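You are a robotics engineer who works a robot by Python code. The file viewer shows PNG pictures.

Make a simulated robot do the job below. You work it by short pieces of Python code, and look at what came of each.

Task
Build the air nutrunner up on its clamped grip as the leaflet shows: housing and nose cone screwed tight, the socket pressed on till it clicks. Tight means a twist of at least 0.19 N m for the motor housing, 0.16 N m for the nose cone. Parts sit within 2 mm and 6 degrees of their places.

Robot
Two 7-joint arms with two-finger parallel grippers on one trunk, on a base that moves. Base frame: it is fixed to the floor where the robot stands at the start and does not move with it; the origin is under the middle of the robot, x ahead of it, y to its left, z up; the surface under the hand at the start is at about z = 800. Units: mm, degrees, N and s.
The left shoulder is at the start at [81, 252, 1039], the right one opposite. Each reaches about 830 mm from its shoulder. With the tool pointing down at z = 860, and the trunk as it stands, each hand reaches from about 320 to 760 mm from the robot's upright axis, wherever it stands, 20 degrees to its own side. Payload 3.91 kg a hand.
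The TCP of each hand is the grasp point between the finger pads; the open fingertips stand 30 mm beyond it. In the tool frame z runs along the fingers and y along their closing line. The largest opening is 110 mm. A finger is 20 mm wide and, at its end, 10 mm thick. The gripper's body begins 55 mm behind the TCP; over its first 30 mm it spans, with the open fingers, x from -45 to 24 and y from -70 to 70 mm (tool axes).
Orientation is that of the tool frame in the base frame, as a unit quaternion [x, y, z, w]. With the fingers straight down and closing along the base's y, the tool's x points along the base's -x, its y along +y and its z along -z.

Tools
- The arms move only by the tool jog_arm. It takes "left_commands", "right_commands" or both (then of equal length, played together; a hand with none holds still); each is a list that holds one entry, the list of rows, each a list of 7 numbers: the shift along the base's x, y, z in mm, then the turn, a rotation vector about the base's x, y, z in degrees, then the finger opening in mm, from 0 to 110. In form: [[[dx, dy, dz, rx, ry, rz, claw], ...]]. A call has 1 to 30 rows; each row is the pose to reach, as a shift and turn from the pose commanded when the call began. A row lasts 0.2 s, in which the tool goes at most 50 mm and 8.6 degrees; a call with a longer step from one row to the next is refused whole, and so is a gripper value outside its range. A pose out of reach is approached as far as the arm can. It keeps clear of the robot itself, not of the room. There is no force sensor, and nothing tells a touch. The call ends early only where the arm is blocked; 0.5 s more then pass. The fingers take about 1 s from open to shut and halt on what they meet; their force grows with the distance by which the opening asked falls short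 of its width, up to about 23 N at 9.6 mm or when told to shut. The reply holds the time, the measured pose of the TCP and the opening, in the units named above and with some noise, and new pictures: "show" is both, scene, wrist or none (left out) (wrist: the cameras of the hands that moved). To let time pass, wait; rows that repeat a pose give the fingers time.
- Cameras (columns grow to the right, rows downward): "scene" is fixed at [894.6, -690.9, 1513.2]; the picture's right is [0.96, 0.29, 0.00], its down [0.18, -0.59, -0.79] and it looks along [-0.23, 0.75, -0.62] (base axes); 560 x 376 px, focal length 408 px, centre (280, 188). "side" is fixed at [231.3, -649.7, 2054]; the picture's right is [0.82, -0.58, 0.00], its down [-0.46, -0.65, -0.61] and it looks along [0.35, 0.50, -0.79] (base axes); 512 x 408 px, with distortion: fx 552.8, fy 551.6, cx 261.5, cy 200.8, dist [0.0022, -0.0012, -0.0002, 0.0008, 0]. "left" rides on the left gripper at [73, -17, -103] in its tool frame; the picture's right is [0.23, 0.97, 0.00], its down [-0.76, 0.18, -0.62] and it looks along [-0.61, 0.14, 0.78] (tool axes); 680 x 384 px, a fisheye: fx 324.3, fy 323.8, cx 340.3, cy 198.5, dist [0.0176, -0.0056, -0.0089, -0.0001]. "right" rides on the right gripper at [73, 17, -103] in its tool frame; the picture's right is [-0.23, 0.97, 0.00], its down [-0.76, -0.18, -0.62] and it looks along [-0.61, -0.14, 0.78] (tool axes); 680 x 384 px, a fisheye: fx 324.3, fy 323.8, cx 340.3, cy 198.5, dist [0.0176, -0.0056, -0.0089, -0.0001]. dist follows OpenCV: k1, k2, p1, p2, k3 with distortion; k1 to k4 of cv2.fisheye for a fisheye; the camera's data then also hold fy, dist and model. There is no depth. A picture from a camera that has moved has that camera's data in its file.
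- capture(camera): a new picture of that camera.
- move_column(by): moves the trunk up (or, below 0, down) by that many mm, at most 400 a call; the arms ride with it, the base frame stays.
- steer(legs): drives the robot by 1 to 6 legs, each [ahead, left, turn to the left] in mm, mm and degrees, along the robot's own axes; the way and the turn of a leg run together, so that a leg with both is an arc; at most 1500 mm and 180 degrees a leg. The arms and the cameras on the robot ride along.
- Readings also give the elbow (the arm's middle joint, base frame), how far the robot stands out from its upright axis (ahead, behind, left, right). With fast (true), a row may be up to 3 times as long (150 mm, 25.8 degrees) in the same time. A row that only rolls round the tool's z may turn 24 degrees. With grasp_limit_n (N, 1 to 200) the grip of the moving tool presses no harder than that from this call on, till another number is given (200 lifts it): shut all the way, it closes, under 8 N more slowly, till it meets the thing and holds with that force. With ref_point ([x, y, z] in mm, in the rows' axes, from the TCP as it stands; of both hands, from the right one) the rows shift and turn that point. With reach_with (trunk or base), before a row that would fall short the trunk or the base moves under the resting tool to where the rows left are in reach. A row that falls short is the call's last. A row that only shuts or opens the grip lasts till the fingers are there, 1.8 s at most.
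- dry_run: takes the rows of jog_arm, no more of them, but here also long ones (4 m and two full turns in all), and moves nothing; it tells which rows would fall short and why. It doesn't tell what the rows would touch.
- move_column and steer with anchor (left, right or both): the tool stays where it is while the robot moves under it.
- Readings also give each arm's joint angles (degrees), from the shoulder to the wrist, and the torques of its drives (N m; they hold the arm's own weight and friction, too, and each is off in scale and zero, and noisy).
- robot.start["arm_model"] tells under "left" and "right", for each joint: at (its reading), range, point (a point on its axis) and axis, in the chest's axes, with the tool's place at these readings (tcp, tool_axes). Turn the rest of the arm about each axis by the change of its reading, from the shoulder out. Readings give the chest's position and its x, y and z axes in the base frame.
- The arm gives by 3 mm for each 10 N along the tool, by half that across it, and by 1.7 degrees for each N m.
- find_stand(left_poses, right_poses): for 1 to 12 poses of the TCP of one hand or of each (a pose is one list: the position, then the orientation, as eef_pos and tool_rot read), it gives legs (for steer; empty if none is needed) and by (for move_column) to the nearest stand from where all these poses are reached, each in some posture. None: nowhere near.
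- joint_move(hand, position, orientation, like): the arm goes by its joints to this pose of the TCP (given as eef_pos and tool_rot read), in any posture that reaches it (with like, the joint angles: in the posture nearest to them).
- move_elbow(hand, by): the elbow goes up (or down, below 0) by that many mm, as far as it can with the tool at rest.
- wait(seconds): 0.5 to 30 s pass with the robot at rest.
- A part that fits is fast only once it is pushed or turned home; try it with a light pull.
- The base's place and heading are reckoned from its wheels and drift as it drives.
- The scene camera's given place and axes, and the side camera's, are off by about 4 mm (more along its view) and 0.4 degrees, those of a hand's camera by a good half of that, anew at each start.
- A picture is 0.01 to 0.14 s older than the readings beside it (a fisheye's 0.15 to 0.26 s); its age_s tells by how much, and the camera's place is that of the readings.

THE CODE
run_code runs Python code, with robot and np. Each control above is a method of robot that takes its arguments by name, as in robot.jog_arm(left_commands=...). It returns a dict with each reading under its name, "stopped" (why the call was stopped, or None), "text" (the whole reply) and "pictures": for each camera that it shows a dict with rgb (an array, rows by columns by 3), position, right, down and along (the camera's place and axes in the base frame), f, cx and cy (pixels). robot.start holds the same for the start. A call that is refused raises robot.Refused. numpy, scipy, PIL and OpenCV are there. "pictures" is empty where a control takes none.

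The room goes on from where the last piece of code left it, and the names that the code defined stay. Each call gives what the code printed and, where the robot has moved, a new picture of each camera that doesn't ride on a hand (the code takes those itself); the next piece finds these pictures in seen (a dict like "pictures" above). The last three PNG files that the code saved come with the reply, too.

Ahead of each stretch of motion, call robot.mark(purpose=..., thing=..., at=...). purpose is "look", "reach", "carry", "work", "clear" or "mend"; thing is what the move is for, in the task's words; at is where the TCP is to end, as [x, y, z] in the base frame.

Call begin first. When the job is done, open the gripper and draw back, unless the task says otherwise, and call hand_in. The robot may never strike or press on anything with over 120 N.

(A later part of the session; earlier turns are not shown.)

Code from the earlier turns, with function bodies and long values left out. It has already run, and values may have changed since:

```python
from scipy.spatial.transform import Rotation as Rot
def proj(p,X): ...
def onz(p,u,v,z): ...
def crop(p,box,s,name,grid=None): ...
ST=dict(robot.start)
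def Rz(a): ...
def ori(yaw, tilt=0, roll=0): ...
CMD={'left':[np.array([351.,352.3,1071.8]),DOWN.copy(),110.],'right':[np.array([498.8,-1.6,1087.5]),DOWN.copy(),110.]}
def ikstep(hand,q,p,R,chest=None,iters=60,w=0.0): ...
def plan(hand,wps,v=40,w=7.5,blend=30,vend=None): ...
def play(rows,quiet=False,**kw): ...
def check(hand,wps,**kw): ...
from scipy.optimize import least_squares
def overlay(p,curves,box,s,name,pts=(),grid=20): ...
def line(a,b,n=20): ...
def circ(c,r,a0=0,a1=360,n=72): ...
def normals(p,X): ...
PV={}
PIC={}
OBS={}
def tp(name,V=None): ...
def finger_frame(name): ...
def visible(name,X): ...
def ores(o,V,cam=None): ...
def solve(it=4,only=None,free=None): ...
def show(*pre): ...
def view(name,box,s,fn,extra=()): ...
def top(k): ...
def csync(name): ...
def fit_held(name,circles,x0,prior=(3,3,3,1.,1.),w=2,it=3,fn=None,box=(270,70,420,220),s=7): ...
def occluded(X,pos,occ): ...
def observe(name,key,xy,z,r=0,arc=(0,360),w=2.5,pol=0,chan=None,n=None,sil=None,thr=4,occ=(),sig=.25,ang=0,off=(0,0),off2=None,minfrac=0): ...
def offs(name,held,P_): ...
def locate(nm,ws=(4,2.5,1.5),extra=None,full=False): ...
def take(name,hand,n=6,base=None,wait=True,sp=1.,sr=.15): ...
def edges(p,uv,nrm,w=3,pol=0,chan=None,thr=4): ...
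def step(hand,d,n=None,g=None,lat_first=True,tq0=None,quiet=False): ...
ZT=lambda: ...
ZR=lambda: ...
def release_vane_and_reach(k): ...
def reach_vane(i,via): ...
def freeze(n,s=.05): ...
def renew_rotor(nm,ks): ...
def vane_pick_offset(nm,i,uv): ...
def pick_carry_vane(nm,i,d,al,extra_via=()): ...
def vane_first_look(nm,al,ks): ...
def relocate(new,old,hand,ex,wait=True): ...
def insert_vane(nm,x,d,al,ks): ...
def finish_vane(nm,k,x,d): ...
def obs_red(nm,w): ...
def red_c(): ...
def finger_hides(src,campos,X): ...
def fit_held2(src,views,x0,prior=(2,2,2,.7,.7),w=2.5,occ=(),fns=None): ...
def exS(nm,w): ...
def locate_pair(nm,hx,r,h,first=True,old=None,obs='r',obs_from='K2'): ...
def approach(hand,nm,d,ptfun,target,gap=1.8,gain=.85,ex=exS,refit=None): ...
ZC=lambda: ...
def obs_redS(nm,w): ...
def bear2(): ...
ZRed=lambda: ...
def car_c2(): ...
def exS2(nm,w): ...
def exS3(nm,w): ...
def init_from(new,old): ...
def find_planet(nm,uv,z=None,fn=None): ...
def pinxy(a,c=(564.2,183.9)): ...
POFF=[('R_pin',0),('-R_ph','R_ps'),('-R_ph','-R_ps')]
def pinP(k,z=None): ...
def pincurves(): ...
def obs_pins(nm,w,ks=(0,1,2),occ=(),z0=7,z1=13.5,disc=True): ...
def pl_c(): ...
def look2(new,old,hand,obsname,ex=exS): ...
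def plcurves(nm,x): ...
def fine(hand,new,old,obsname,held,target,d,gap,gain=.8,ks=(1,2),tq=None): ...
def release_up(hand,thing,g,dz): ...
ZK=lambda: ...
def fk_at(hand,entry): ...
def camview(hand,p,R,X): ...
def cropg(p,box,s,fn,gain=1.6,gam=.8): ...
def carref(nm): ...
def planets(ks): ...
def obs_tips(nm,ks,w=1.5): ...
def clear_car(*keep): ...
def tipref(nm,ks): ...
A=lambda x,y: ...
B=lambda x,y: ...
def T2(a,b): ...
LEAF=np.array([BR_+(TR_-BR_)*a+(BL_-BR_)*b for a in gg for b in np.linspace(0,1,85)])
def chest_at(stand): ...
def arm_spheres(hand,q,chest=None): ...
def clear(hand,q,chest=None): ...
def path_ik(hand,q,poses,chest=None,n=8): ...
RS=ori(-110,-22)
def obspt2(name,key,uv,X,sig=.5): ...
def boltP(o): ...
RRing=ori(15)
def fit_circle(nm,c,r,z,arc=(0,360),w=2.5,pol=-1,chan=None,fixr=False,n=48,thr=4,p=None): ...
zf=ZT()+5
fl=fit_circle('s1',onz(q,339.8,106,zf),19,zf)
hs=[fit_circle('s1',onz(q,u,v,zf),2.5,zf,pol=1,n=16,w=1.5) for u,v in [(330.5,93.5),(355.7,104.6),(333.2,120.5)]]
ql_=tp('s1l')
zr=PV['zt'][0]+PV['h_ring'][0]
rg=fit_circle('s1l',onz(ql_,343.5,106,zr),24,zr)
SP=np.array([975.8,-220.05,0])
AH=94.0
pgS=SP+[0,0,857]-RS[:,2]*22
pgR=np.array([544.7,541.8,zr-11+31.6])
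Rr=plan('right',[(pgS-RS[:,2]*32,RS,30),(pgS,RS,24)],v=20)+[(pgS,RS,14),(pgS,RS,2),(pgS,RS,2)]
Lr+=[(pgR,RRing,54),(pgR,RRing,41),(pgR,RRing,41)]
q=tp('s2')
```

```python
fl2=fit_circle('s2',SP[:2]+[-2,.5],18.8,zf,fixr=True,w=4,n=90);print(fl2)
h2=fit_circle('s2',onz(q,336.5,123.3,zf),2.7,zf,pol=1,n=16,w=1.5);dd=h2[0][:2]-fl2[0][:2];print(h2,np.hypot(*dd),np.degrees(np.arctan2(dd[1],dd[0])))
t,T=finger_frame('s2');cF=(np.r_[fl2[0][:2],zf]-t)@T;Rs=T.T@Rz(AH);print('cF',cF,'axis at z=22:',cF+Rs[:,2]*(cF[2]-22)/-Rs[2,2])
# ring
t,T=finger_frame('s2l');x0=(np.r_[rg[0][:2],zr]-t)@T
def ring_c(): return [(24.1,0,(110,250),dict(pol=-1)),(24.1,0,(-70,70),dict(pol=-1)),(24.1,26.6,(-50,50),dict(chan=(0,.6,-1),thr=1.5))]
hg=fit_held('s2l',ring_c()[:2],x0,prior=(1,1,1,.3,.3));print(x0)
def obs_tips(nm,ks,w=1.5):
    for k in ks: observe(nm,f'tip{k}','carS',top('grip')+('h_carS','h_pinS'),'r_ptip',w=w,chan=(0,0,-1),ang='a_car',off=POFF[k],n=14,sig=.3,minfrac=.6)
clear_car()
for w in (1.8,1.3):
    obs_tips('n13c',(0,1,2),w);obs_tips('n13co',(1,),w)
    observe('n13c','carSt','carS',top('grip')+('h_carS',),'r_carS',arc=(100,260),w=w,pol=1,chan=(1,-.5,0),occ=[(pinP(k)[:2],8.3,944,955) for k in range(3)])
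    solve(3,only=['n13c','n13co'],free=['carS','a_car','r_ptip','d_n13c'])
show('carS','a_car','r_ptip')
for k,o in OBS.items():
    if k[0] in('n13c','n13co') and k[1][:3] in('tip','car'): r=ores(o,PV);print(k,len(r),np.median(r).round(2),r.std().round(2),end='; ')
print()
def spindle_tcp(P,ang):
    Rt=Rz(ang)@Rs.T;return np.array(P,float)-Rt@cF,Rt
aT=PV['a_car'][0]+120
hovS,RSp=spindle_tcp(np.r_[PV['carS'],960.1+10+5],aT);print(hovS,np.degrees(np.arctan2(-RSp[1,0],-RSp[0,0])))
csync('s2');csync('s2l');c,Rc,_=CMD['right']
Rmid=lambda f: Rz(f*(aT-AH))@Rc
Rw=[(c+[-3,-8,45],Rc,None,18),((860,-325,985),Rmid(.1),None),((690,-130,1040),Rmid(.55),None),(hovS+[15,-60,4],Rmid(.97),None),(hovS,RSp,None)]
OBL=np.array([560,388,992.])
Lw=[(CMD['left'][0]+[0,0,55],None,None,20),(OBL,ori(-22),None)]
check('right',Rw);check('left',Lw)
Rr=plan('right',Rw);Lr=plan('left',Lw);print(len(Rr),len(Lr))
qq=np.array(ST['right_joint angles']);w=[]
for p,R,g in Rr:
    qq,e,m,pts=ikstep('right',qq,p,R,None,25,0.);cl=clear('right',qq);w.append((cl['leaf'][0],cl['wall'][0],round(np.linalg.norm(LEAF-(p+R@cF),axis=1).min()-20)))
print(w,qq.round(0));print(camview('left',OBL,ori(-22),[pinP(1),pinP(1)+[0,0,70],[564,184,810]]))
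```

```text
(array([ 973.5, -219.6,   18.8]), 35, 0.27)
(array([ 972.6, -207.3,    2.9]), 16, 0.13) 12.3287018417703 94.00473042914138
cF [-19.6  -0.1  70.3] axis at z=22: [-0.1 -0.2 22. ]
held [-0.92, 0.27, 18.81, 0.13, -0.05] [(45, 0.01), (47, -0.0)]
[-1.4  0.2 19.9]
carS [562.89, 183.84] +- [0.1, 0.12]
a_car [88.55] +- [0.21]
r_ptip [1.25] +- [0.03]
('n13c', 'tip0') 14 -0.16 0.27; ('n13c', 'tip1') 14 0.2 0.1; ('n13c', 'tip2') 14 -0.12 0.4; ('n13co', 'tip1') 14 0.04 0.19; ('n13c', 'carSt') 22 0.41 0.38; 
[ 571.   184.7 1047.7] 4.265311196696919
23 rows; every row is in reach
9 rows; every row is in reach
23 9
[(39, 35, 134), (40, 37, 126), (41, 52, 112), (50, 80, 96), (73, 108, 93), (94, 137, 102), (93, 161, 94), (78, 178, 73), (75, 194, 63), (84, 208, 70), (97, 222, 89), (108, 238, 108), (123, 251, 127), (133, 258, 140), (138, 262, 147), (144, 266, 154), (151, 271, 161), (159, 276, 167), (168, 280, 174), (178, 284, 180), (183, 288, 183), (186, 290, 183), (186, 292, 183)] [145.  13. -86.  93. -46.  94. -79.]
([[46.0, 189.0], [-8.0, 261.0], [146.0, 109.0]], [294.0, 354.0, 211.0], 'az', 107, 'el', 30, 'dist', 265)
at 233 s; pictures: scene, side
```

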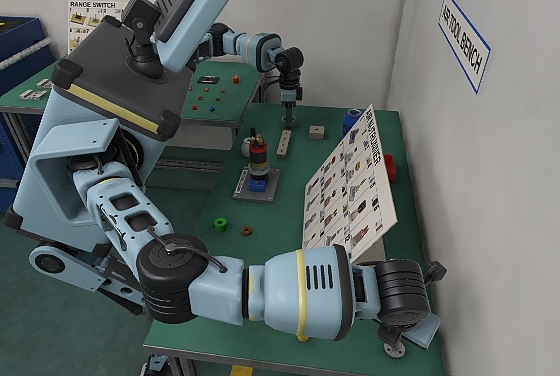

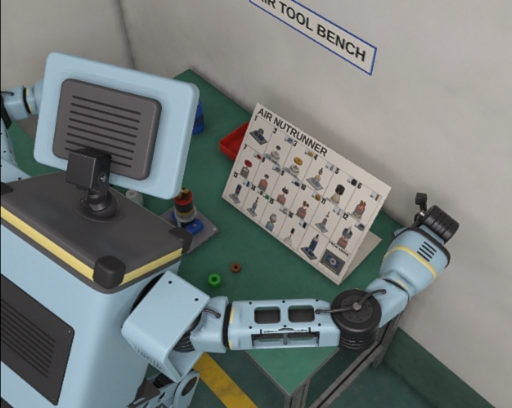

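```python
robot.mark(purpose='carry',thing='spindle',at=hovS.round(1).tolist())
play({'right':Rr,'left':Lr})
take('s3','right');take('s3o','left',wait=False);init_from('s3','b2r');init_from('s3o','s2l')
def occ_sp(nm):
    t,T=finger_frame(nm);c=t+T@cF;return [(c[:2],20,c[2]-6,c[2]),(c[:2],7,c[2],c[2]+72)]
PIC['s3']['occ']=occ_sp('s3');t,T=finger_frame('s3o');c=t+T@hg[:3];PIC['s3o']['occ']=occ_sp('s3')+[(c[:2],25.5,c[2]-28,c[2])]
locate('s3',ws=(6,4,2.5,1.5),extra=exS);locate('s3o',ws=(6,4,2.5,1.5),extra=exS);show('d_s3')
def spcurves(nm,cF_=None,Rs_=None):
    t,T=finger_frame(nm);c=t+T@(cF if cF_ is None else cF_);Q=T@(Rs if Rs_ is None else Rs_);f=lambda P_:c+P_@Q.T
    return [f(circ((0,0,0),18.8)),f(circ((0,0,-5),18.8))]+[f(circ((12.3*np.cos(k*2.0944),12.3*np.sin(k*2.0944),0),2.75,n=14)) for k in range(3)]+[f(circ((0,0,70),4.5,n=20))]
view('s3',(170,0,520,260),3,'a.png',extra=spcurves('s3'))
overlay(cropg(tp('s3o'),None,None,None,1.2),spcurves('s3')+pincurves()[2:5],(0,145,110,275),8,'b.png')
view('s3o',(0,0,330,300),3,'c.png')
```

```text
right t 237.8 pos [ 576.7  182.4 1047.5] meas-cmd [5.67, -2.29, -0.15] drot [-0.12, 0.53, 0.17] open 10.7 q [146.0, 14.0, -86.0, 92.0, -45.0, 95.0, -81.0]
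left t 237.8 pos [564.1 387.4 989. ] meas-cmd [4.1, -0.6, -3.0] drot [-0.16, -0.2, 0.32] open 46.6 q [139.0, 48.0, -84.0, 115.0, -73.0, 101.0, -153.0]
d_s3 [1.15, -0.99, -0.15, 0.08, 0.3, -0.01] +- [0.36, 0.38, 0.31, 0.09, 0.09, 0.06]
d_s3o [0.34, 0.84, 0.54, 0.0, -0.01, 0.02] +- [0.37, 0.25, 0.4, 0.07, 0.09, 0.07]
at 238 s; pictures: scene, side, a.png, b.png, c.png
```

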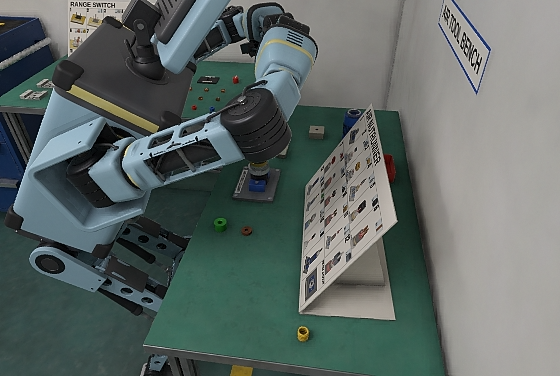

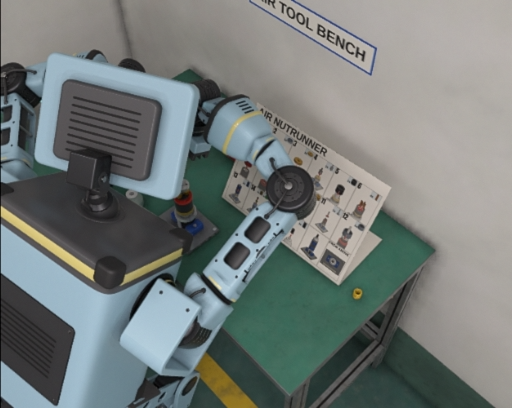

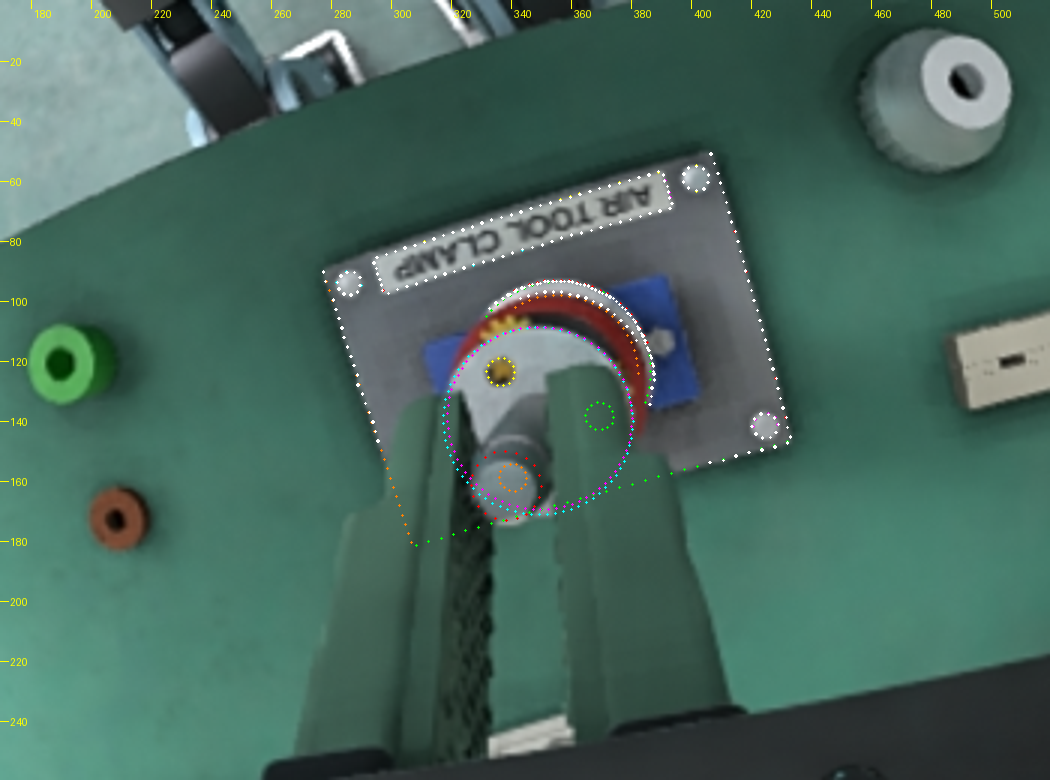

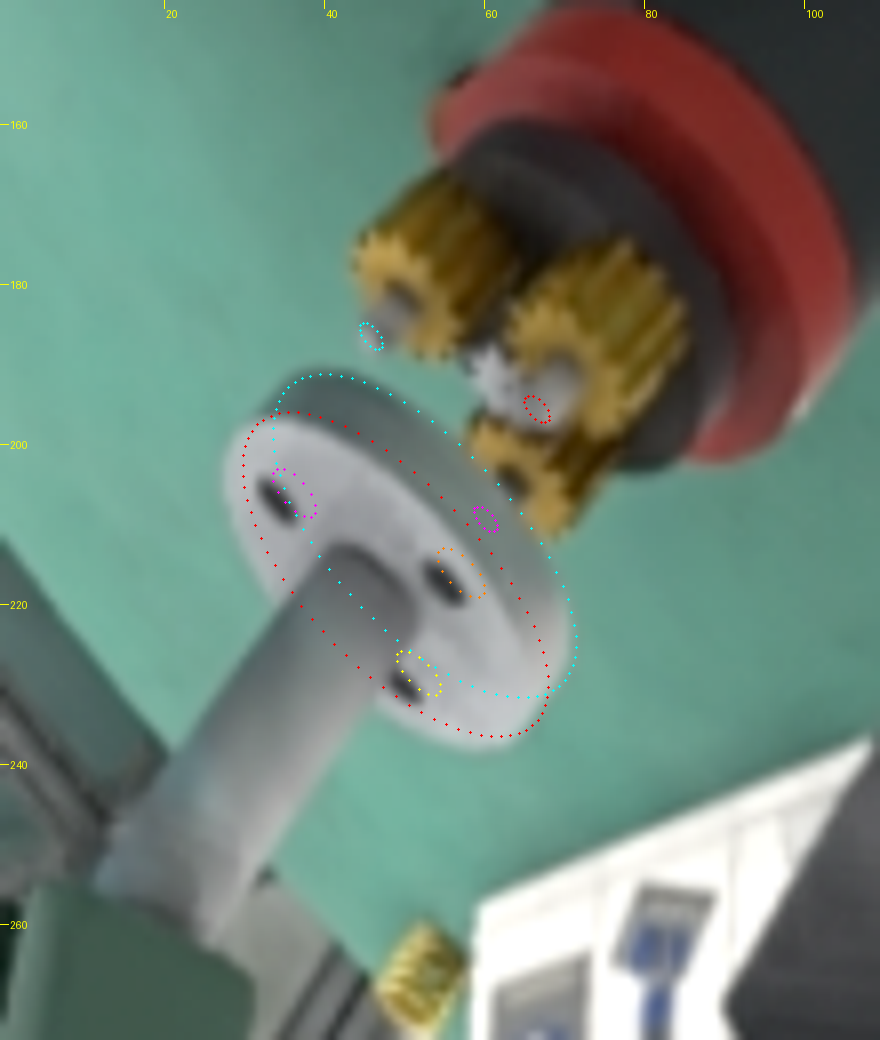

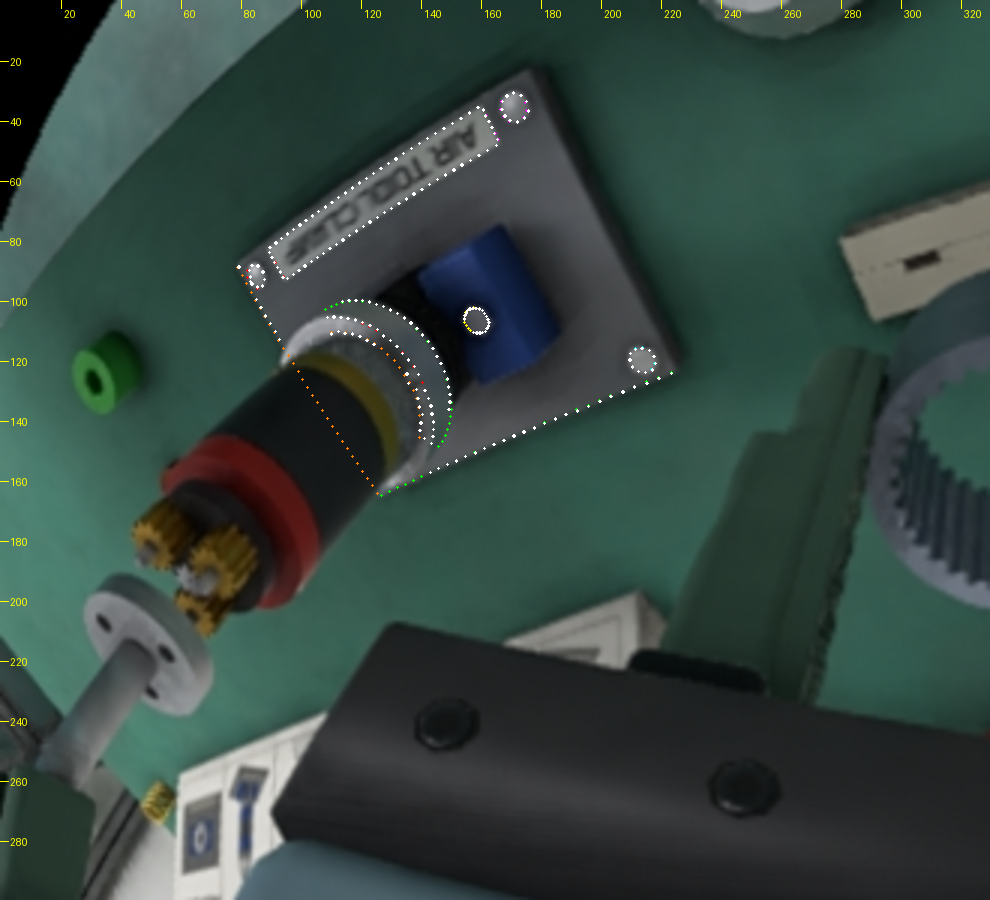

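```python
def fit_body(src,views,c0,R0,ext0,prior=(2,2,2,1,1,2),eprior=None,w=2.5,its=3,verbose=True):
    """rigid thing in the tool frame of src (src None: in the world). items: ('c',centre(e),r(e),arc,kw) or ('s',r(e),z0,z1,side,kw); e are the extra numbers"""
    t,T=finger_frame(src) if src else (np.zeros(3),np.eye(3));ext0=np.array(ext0,float);x=np.r_[np.zeros(6),ext0];xp=x.copy()
    pr=np.r_[prior,eprior if eprior is not None else np.ones(len(ext0))]
    def pose(x): return c0+R0@x[:3],R0@Rot.from_rotvec(np.radians(x[3:6])).as_matrix()
    def cv_(x,it,cam):
        c,Q=pose(x);e=x[6:]
        if it[0]=='c':
            C=np.array(it[1](e),float);a0=np.degrees(np.arctan2(cam[1]-C[1],cam[0]-C[0]));r=it[2](e);arc=it[3]
            P_=circ(C,r,a0+arc[0],a0+arc[1],int(np.clip(it[2](ext0)*np.radians(arc[1]-arc[0])*.8,10,60)));Cc=C+0*P_
        else:
            r=it[1](e);a=np.arctan2(cam[1],cam[0])+it[4]*np.arccos(r/np.hypot(*cam[:2]));P_=line((r*np.cos(a),r*np.sin(a),it[2]),(r*np.cos(a),r*np.sin(a),it[3]),14);Cc=P_*[0,0,1]
        return t+(c+P_@Q.T)@T.T,t+(c+Cc@Q.T)@T.T
    for k in range(its):
        ob=[]
        for nm,items in views.items():
            q=tp(nm);cam=((q['position']-t)@T-c0)@R0
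            for it in items:
                X,C=cv_(x,it,cam);uv,nr=normals(q,X);out=proj(q,X+.05*(X-C))-uv;nr*=np.sign((out*nr).sum(1))[:,None]
                kw=dict(it[-1]);occ=kw.pop('occ',())
                e,ok,b=edges(PIC[nm],uv,nr,w if k==0 else 1.5,**kw);ok&=visible(nm,X)&~occluded(X,q['position'],occ)
                if src and nm!=src: ok&=~finger_hides(src,q['position'],X)
                if ok.sum()>2: ob.append((nm,q,cam,it,e,nr,ok))
        rr=lambda x,o:((proj(o[1],cv_(x,o[3],o[2])[0])-o[4])*o[5]).sum(1)[o[6]]
        S=least_squares(lambda x:np.r_[np.concatenate([rr(x,o)/.35/max(1,np.sqrt(o[6].sum()/12)) for o in ob]),(x-xp)/pr],x,loss='cauchy');x=S.x
    sd=np.sqrt(np.diag(np.linalg.inv(S.jac.T@S.jac)))
    if verbose: print('body d',x[:6].round(2).tolist(),'ext',x[6:].round(2).tolist(),'sd',sd.round(2).tolist(),[(o[0],int(o[6].sum()),round(float(np.median(rr(x,o))),2)) for o in ob])
    global LASTFIT
    LASTFIT={nm:([cv_(x,o[3],o[2])[0] for o in ob if o[0]==nm],[o[4][o[6]] for o in ob if o[0]==nm]) for nm in views}
    return (*pose(x),x[6:])
def showfit(nm,box,s,fn,gain=1.,extra=()):
    overlay(cropg(tp(nm),None,None,None,gain,1 if gain==1 else .8),LASTFIT[nm][0]+list(extra),box,s,fn,LASTFIT[nm][1])
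hole=lambda k:(lambda e:(12.3*np.cos(k*2.0944),12.3*np.sin(k*2.0944),0))
O0=lambda e:(0,0,0)
def sp_own(): return [('c',O0,lambda e:e[0],(-110,110),dict(chan=(0,0,-1))),('c',hole(0),lambda e:e[2],(0,350),dict(chan=(0,0,1)))]
def sp_obs(nm):
    t,T=finger_frame(nm);c=t+T@cF;oc=[(c[:2],7,c[2]+1,c[2]+60)]
    return [('c',O0,lambda e:e[0],(100,260),dict(chan=(-1,0,0),occ=oc)),('c',O0,lambda e:e[0],(-70,40),dict(pol=-1)),('c',lambda e:(0,0,-e[1]),lambda e:e[0],(-80,80),dict(thr=3))]+[('c',hole(k),lambda e:e[2],(0,350),dict(pol=1,occ=oc)) for k in range(3)]+[('s',lambda e:e[3],12,36,s,dict(chan=(-1,1,0),thr=3)) for s in(1,-1)]
PIC['s3o']['occ']=[]
cF1,Rs1,ext=fit_body('s3',{'s3':sp_own(),'s3o':sp_obs('s3')},cF+Rs[:,2]*1.8,Rs,[18.8,7,2.7,6],eprior=[.3,1.5,.3,.6])
showfit('s3o',(10,180,85,262),12,'a.png',1.2);showfit('s3',(305,90,395,180),10,'b.png')
t,T=finger_frame('s3');print('centre',t+T@cF1,'axis',np.degrees((T@Rs1)[:2,2]),'angle',np.degrees(np.arctan2((T@Rs1)[1,0],(T@Rs1)[0,0])),aT)
```

```text
body d [0.1, -0.12, -0.42, 0.27, -3.93, -0.88] ext [18.77, 7.51, 2.92, 6.0] sd [0.09, 0.15, 0.44, 0.61, 2.05, 0.81, 0.11, 0.22, 0.08, 0.6] [('s3', 34, 0.16), ('s3', 13, 0.01), ('s3o', 14, -0.09), ('s3o', 5, -0.07), ('s3o', 15, -0.15), ('s3o', 13, 0.17)]
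centre [567.2 182.9 977.6] axis [3.9 1.7] angle -152.32007904263708 208.55217668661606
at 238 s; pictures: a.png, b.png
```

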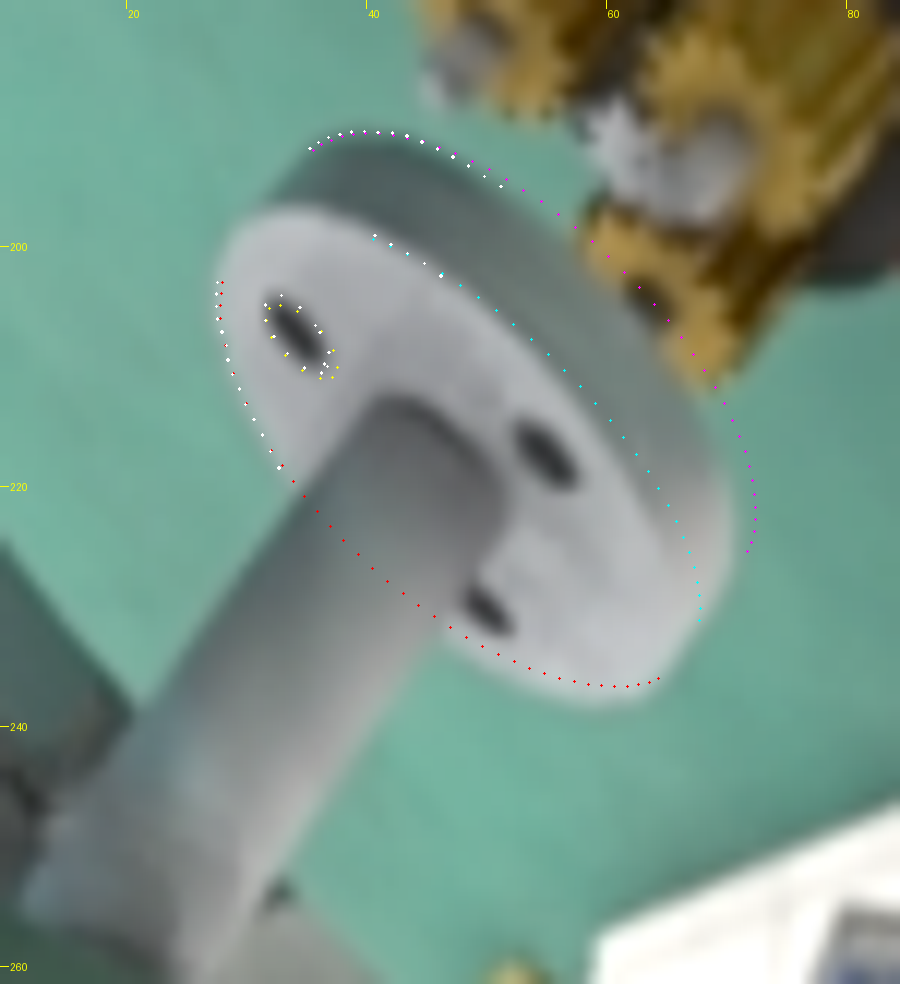

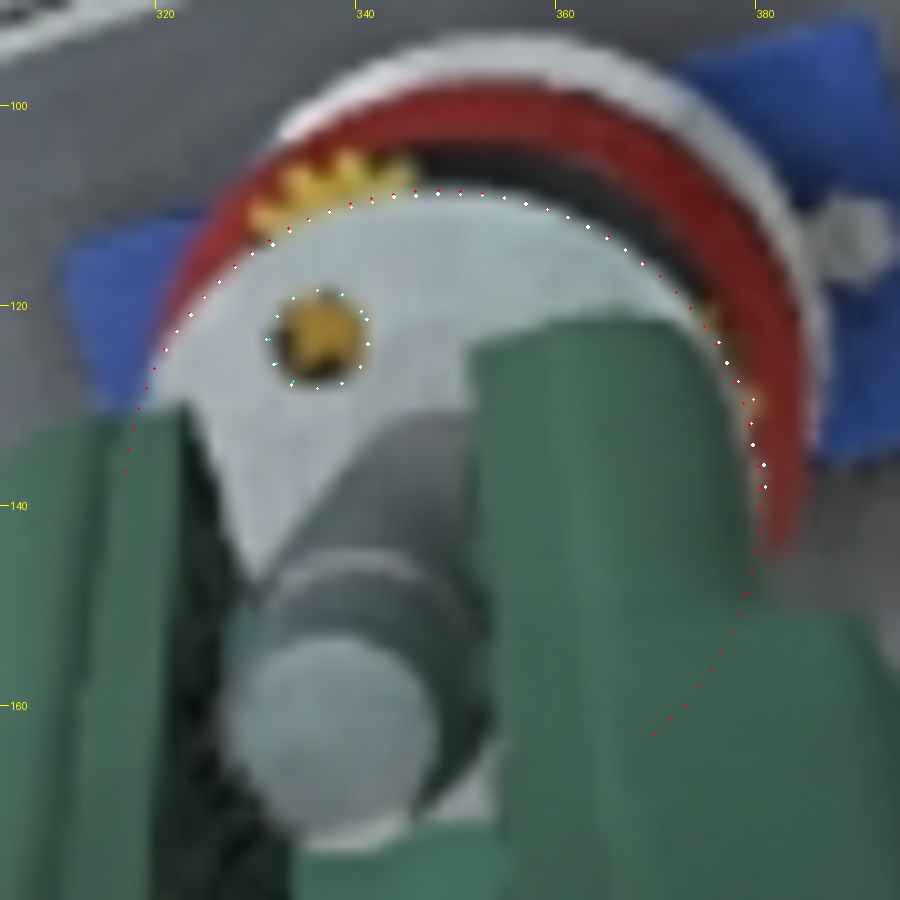

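```python
_visible=visible
def visible(name,X):
    if PIC[name].get('novis'):
        uv=proj(tp(name),X);return (np.hypot(uv[:,0]-340,uv[:,1]-192)<350)&(uv[:,0]>3)&(uv[:,0]<676)
    return _visible(name,X)
PIC['s3o']['novis']=True
def sp_obs(nm):
    t,T=finger_frame(nm);c=t+T@cF;oc=[(c[:2],7,c[2]+2,c[2]+60)]
    return [('c',O0,lambda e:e[0],(100,260),dict(chan=(-1,0,0),occ=oc)),('c',O0,lambda e:e[0],(-70,30),dict(pol=-1)),('c',lambda e:(0,0,-e[1]),lambda e:e[0],(-80,-25),dict(pol=1)),('c',lambda e:(0,0,-e[1]),lambda e:e[0],(45,80),dict(chan=(-1,1,0),thr=2))]+[('c',hole(k),lambda e:e[2],(0,350),dict(pol=1,occ=oc)) for k in range(3)]+[('s',lambda e:e[3],14,36,s,dict(chan=(-1,1,0),thr=2)) for s in(1,-1)]
cF1,Rs1,ext=fit_body('s3',{'s3':sp_own(),'s3o':sp_obs('s3')},cF+Rs[:,2]*1.8,Rs,[18.8,7,2.7,6],eprior=[.3,1.5,.3,.6])
showfit('s3o',(10,180,85,262),12,'a.png',1.2);showfit('s3',(305,90,395,180),10,'b.png')
t,T=finger_frame('s3');print('centre',t+T@cF1,'axis',np.degrees((T@Rs1)[:2,2]),'angle',np.degrees(np.arctan2((T@Rs1)[1,0],(T@Rs1)[0,0])),aT,'prior axis',np.degrees((T@Rs)[:2,2]))
```

```text
body d [0.62, -0.42, 0.4, 1.29, 0.58, 0.15] ext [18.32, 7.45, 2.74, 5.91] sd [0.07, 0.13, 0.09, 0.32, 0.23, 0.5, 0.1, 0.17, 0.07, 0.07] [('s3', 32, 0.26), ('s3', 13, -0.49), ('s3o', 30, -0.15), ('s3o', 22, -0.07), ('s3o', 7, 0.26), ('s3o', 10, -0.29), ('s3o', 13, -0.05), ('s3o', 6, 0.16), ('s3o', 13, 0.01), ('s3o', 7, -0.1), ('s3o', 8, 0.07)]
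centre [566.6 182.9 978.4] axis [-0.5  0.4] angle -151.32666124409647 208.55217668661606 prior axis [ 0.6 -0.4]
at 238 s; pictures: a.png, b.png
```

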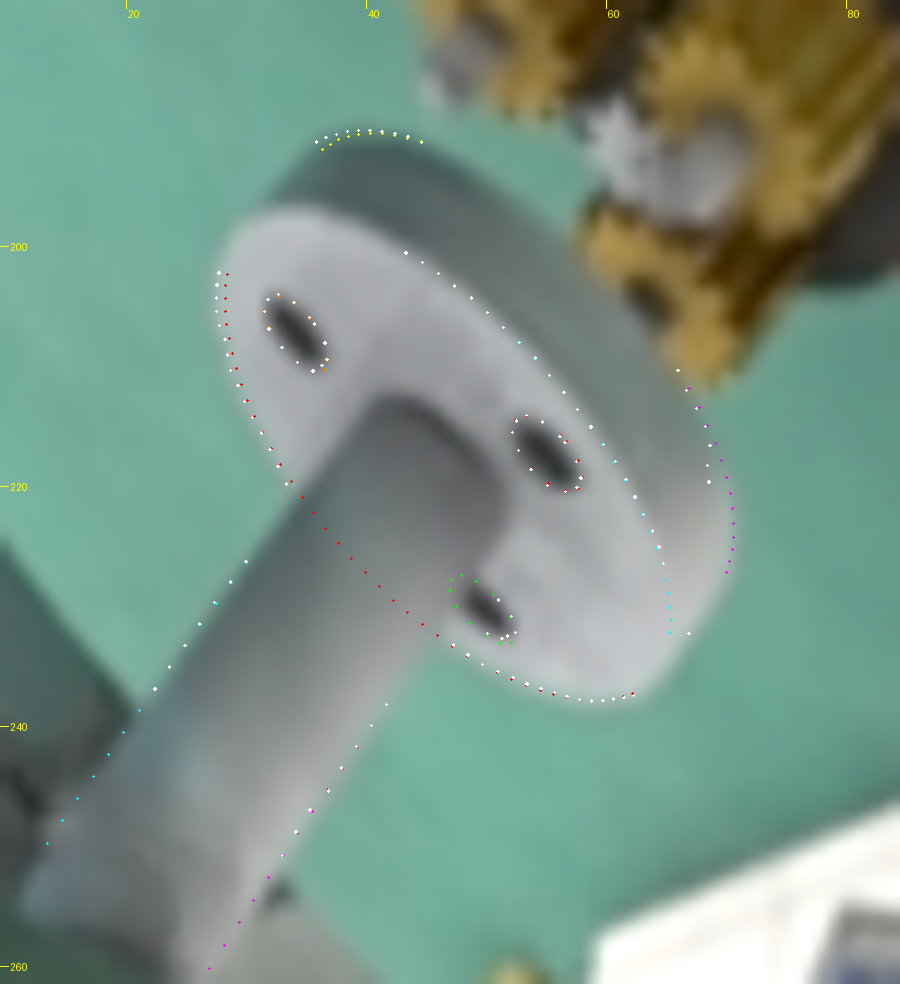

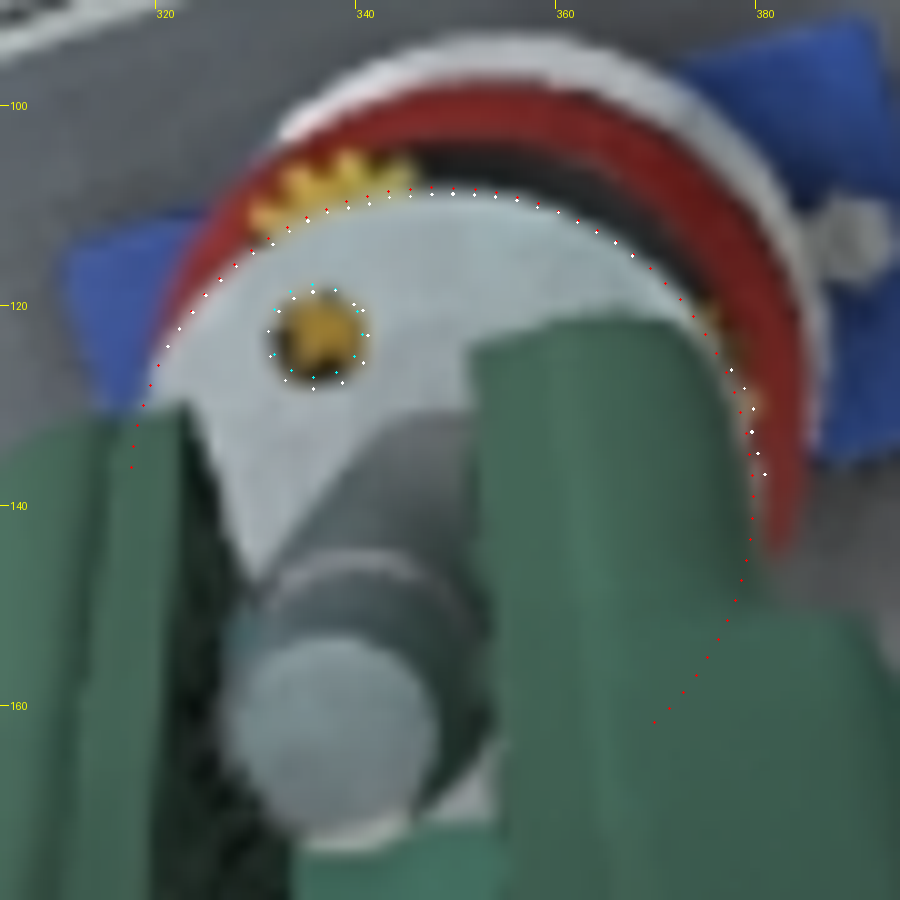

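```python
cF=(cF1+cF+Rs[:,2]*2.2)/2;TH=7.4
def spbottom(): return cF-Rs[:,2]*TH
PT=lambda: np.r_[PV['carS'],pinP(0)[2]]
d=offs('s3',spbottom(),PT())
def exSp(nm,w): PIC[nm]['occ']=occ_sp(nm);exS(nm,w)
m,F=step('right',[.88*d[0],.88*d[1],d[2]+2.6],tq0=PIC['s3']['tq'])
look2('s4','s3','right','s3o',ex=exSp);PIC['s4o']['novis']=True
d=offs('s4',spbottom(),PT())
overlay(tp('s4'),spcurves('s4')[:3]+pincurves()[2:5],(310,95,390,175),12,'a.png');crop(PIC['s4'],(315,100,365,150),18,'c.png')
overlay(cropg(tp('s4o'),None,None,None,1.2),spcurves('s4')[:5]+pincurves()[2:5],(20,160,95,240),12,'b.png')
```

```text
target-held [-4.01, 0.88, -10.92] tool [-0.55, 1.1, 11.6] tilt [-21.91, -1.27] tcp [ 576.2  183.2 1048.7]
asked [-3.53, 0.78, -8.32] moved [-4.17, 0.36, -9.58] force [-0.4  1.   0.5]
vision [-5.05  0.75 -8.53] fk [-4.14  0.25 -9.58] read [-3.7  0.3 -8.9] cam [-4.7  0.4 -9.2] cmd [-3.53  0.78 -8.32]
target-held [0.93, 0.17, -2.37] tool [-1.78, 0.09, 1.83] tilt [-21.84, -1.3] tcp [ 571.2  183.9 1040.2]
at 240 s; pictures: scene, side, a.png, c.png, b.png
```

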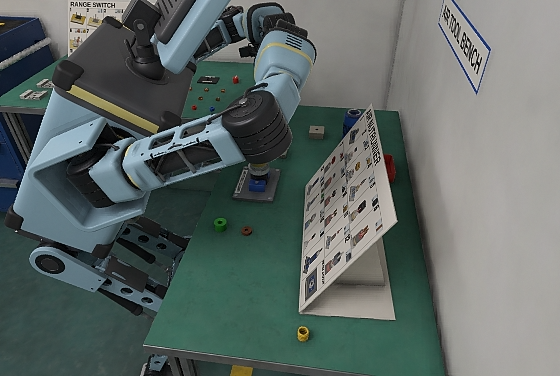

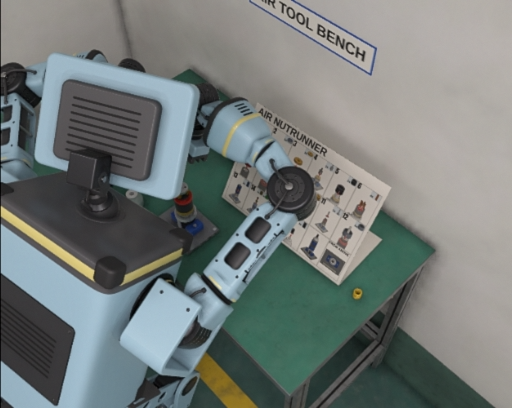

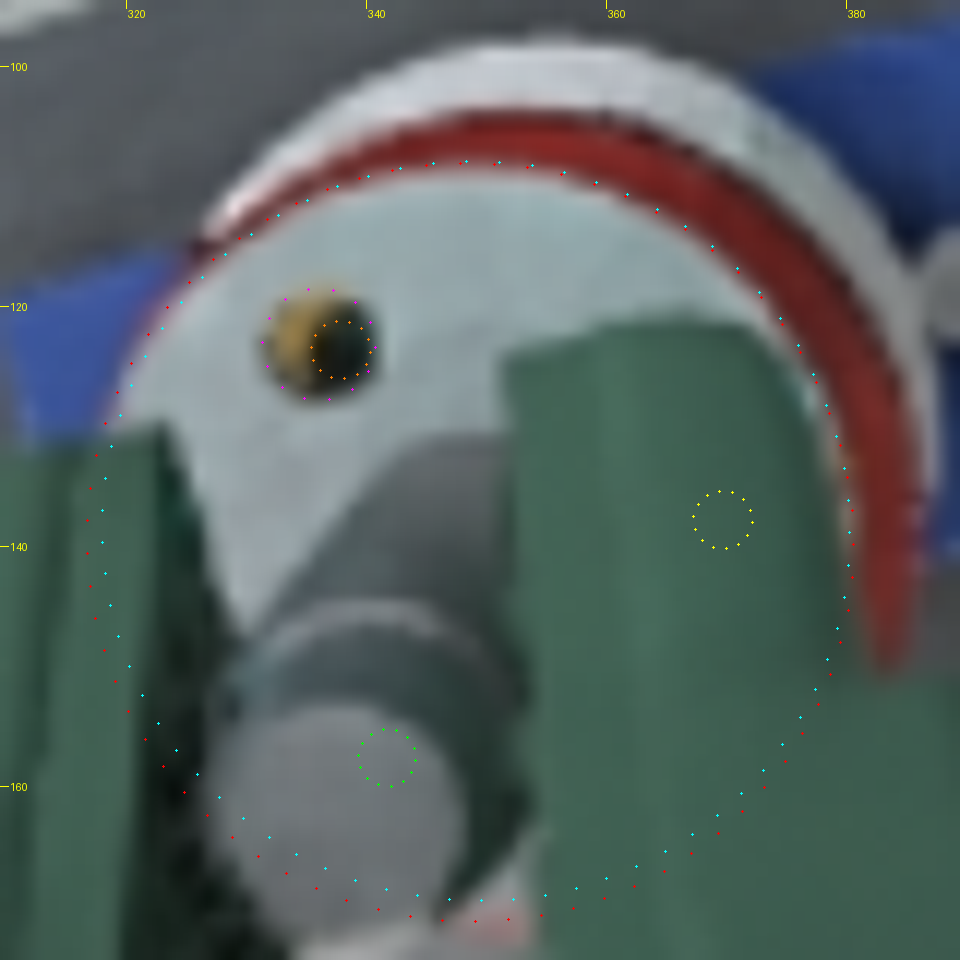

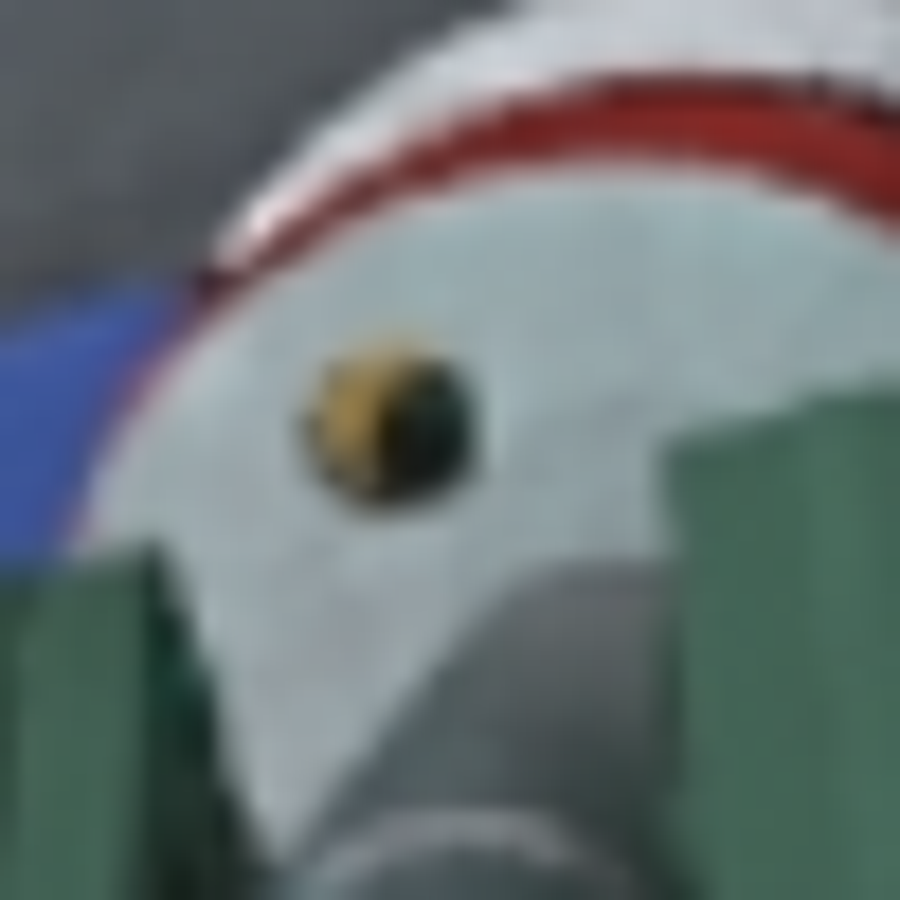

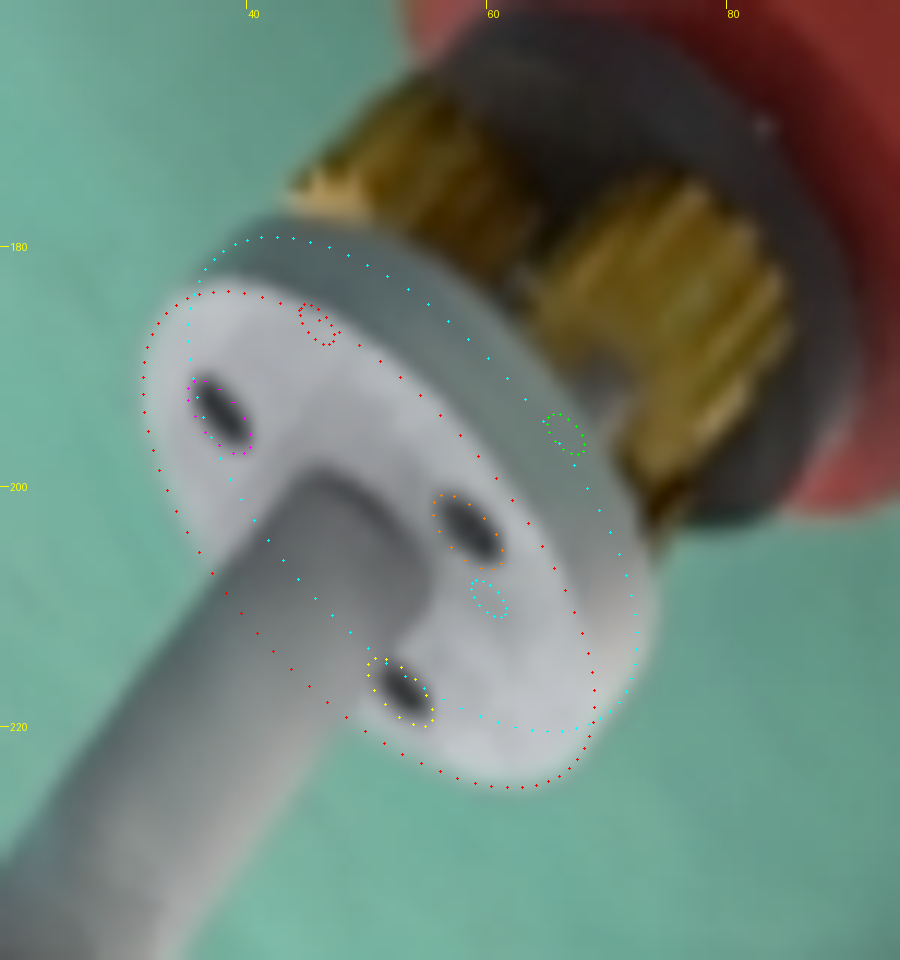

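```python
tq=PIC['s4']['tq']
m,F=step('right',[.75,.15,-5.8],n=3,tq0=tq)
look2('s5','s4','right','s3o',ex=exSp);PIC['s5o']['novis']=True
d=offs('s5',spbottom(),PT())
overlay(tp('s5'),spcurves('s5')[:3]+pincurves()[2:5],(310,95,390,175),12,'a.png')
overlay(cropg(tp('s5o'),None,None,None,1.2),spcurves('s5')[:5]+pincurves()[2:5],(20,155,95,235),12,'b.png')
```

```text
asked [0.75, 0.15, -5.8] moved [0.82, 0.59, -6.16] force [0.  0.8 0.7]
vision [ 1.    0.82 -6.  ] fk [ 0.75  0.59 -6.16] read [ 1.7 -0.6 -6.8] cam [ 0.3  1.  -4. ] cmd [ 0.75  0.15 -5.8 ]
target-held [-0.11, -0.53, 3.63] tool [1.52, -0.5, -3.3] tilt [-21.81, -1.37] tcp [ 572.2  184.7 1034.2]
at 241 s; pictures: scene, side, a.png, b.png
```

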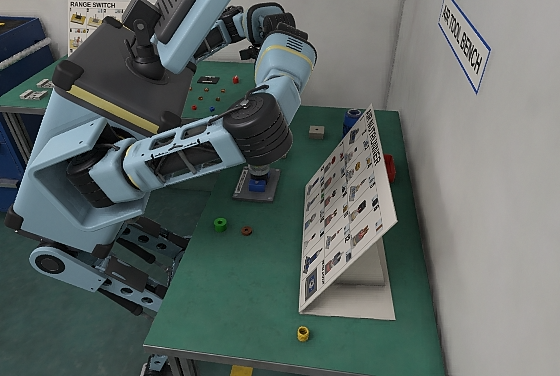

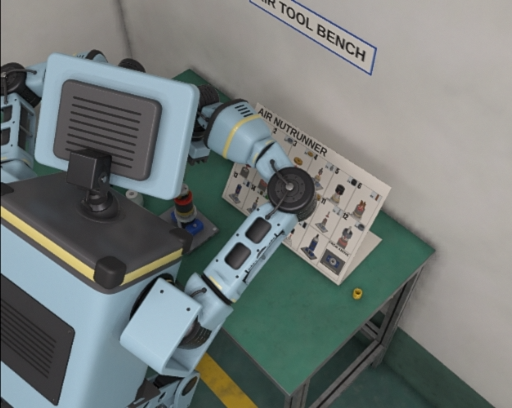

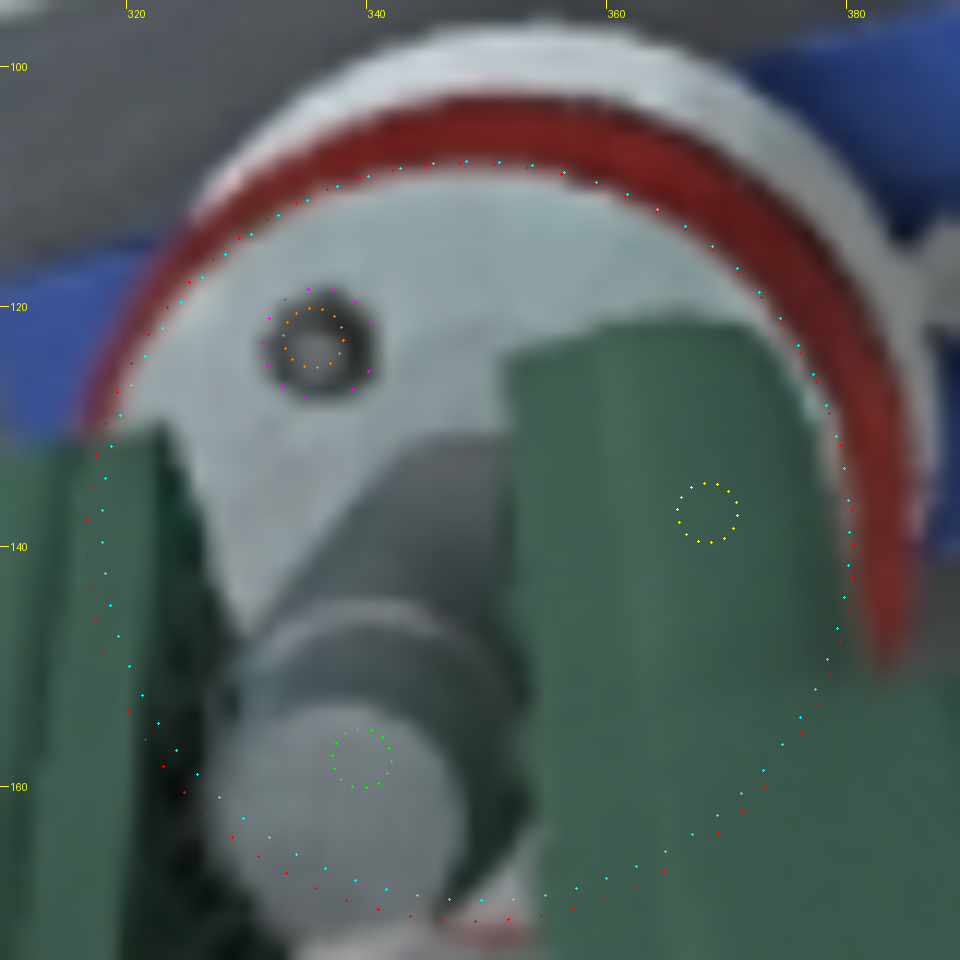

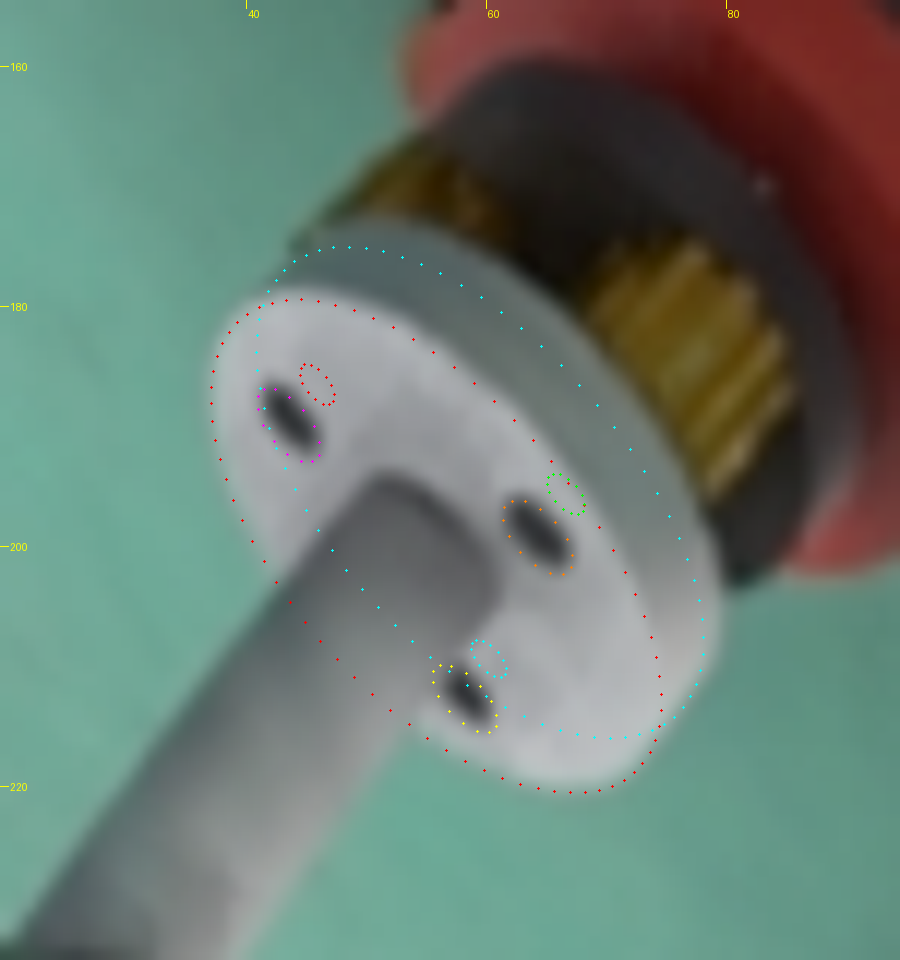

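```python
m,F=step('right',[.9,-.4,-1.9],n=2,tq0=tq,lat_first=False)
look2('s6','s5','right','s3o',ex=exSp)
d=offs('s6',spbottom(),[564.1,183.9,954.4])
overlay(tp('s6'),spcurves('s6')[:3]+pincurves()[2:5],(310,95,390,175),12,'a.png')
```

```text
asked [0.9, -0.4, -1.9] moved [0.01, -0.96, -0.92] force [0.3 0.2 0.9]
vision [ 0.76 -0.95 -1.66] fk [ 0.04 -0.99 -0.92] read [-1.6  0.1  0. ] cam [ 1.5 -0.7 -3. ] cmd [ 0.9 -0.4 -1.9]
target-held [0.49, 0.45, -0.44] tool [-0.65, 0.41, 0.21] tilt [-21.91, -1.37] tcp [ 572.9  183.8 1032.5]
at 242 s; pictures: scene, side, a.png
```

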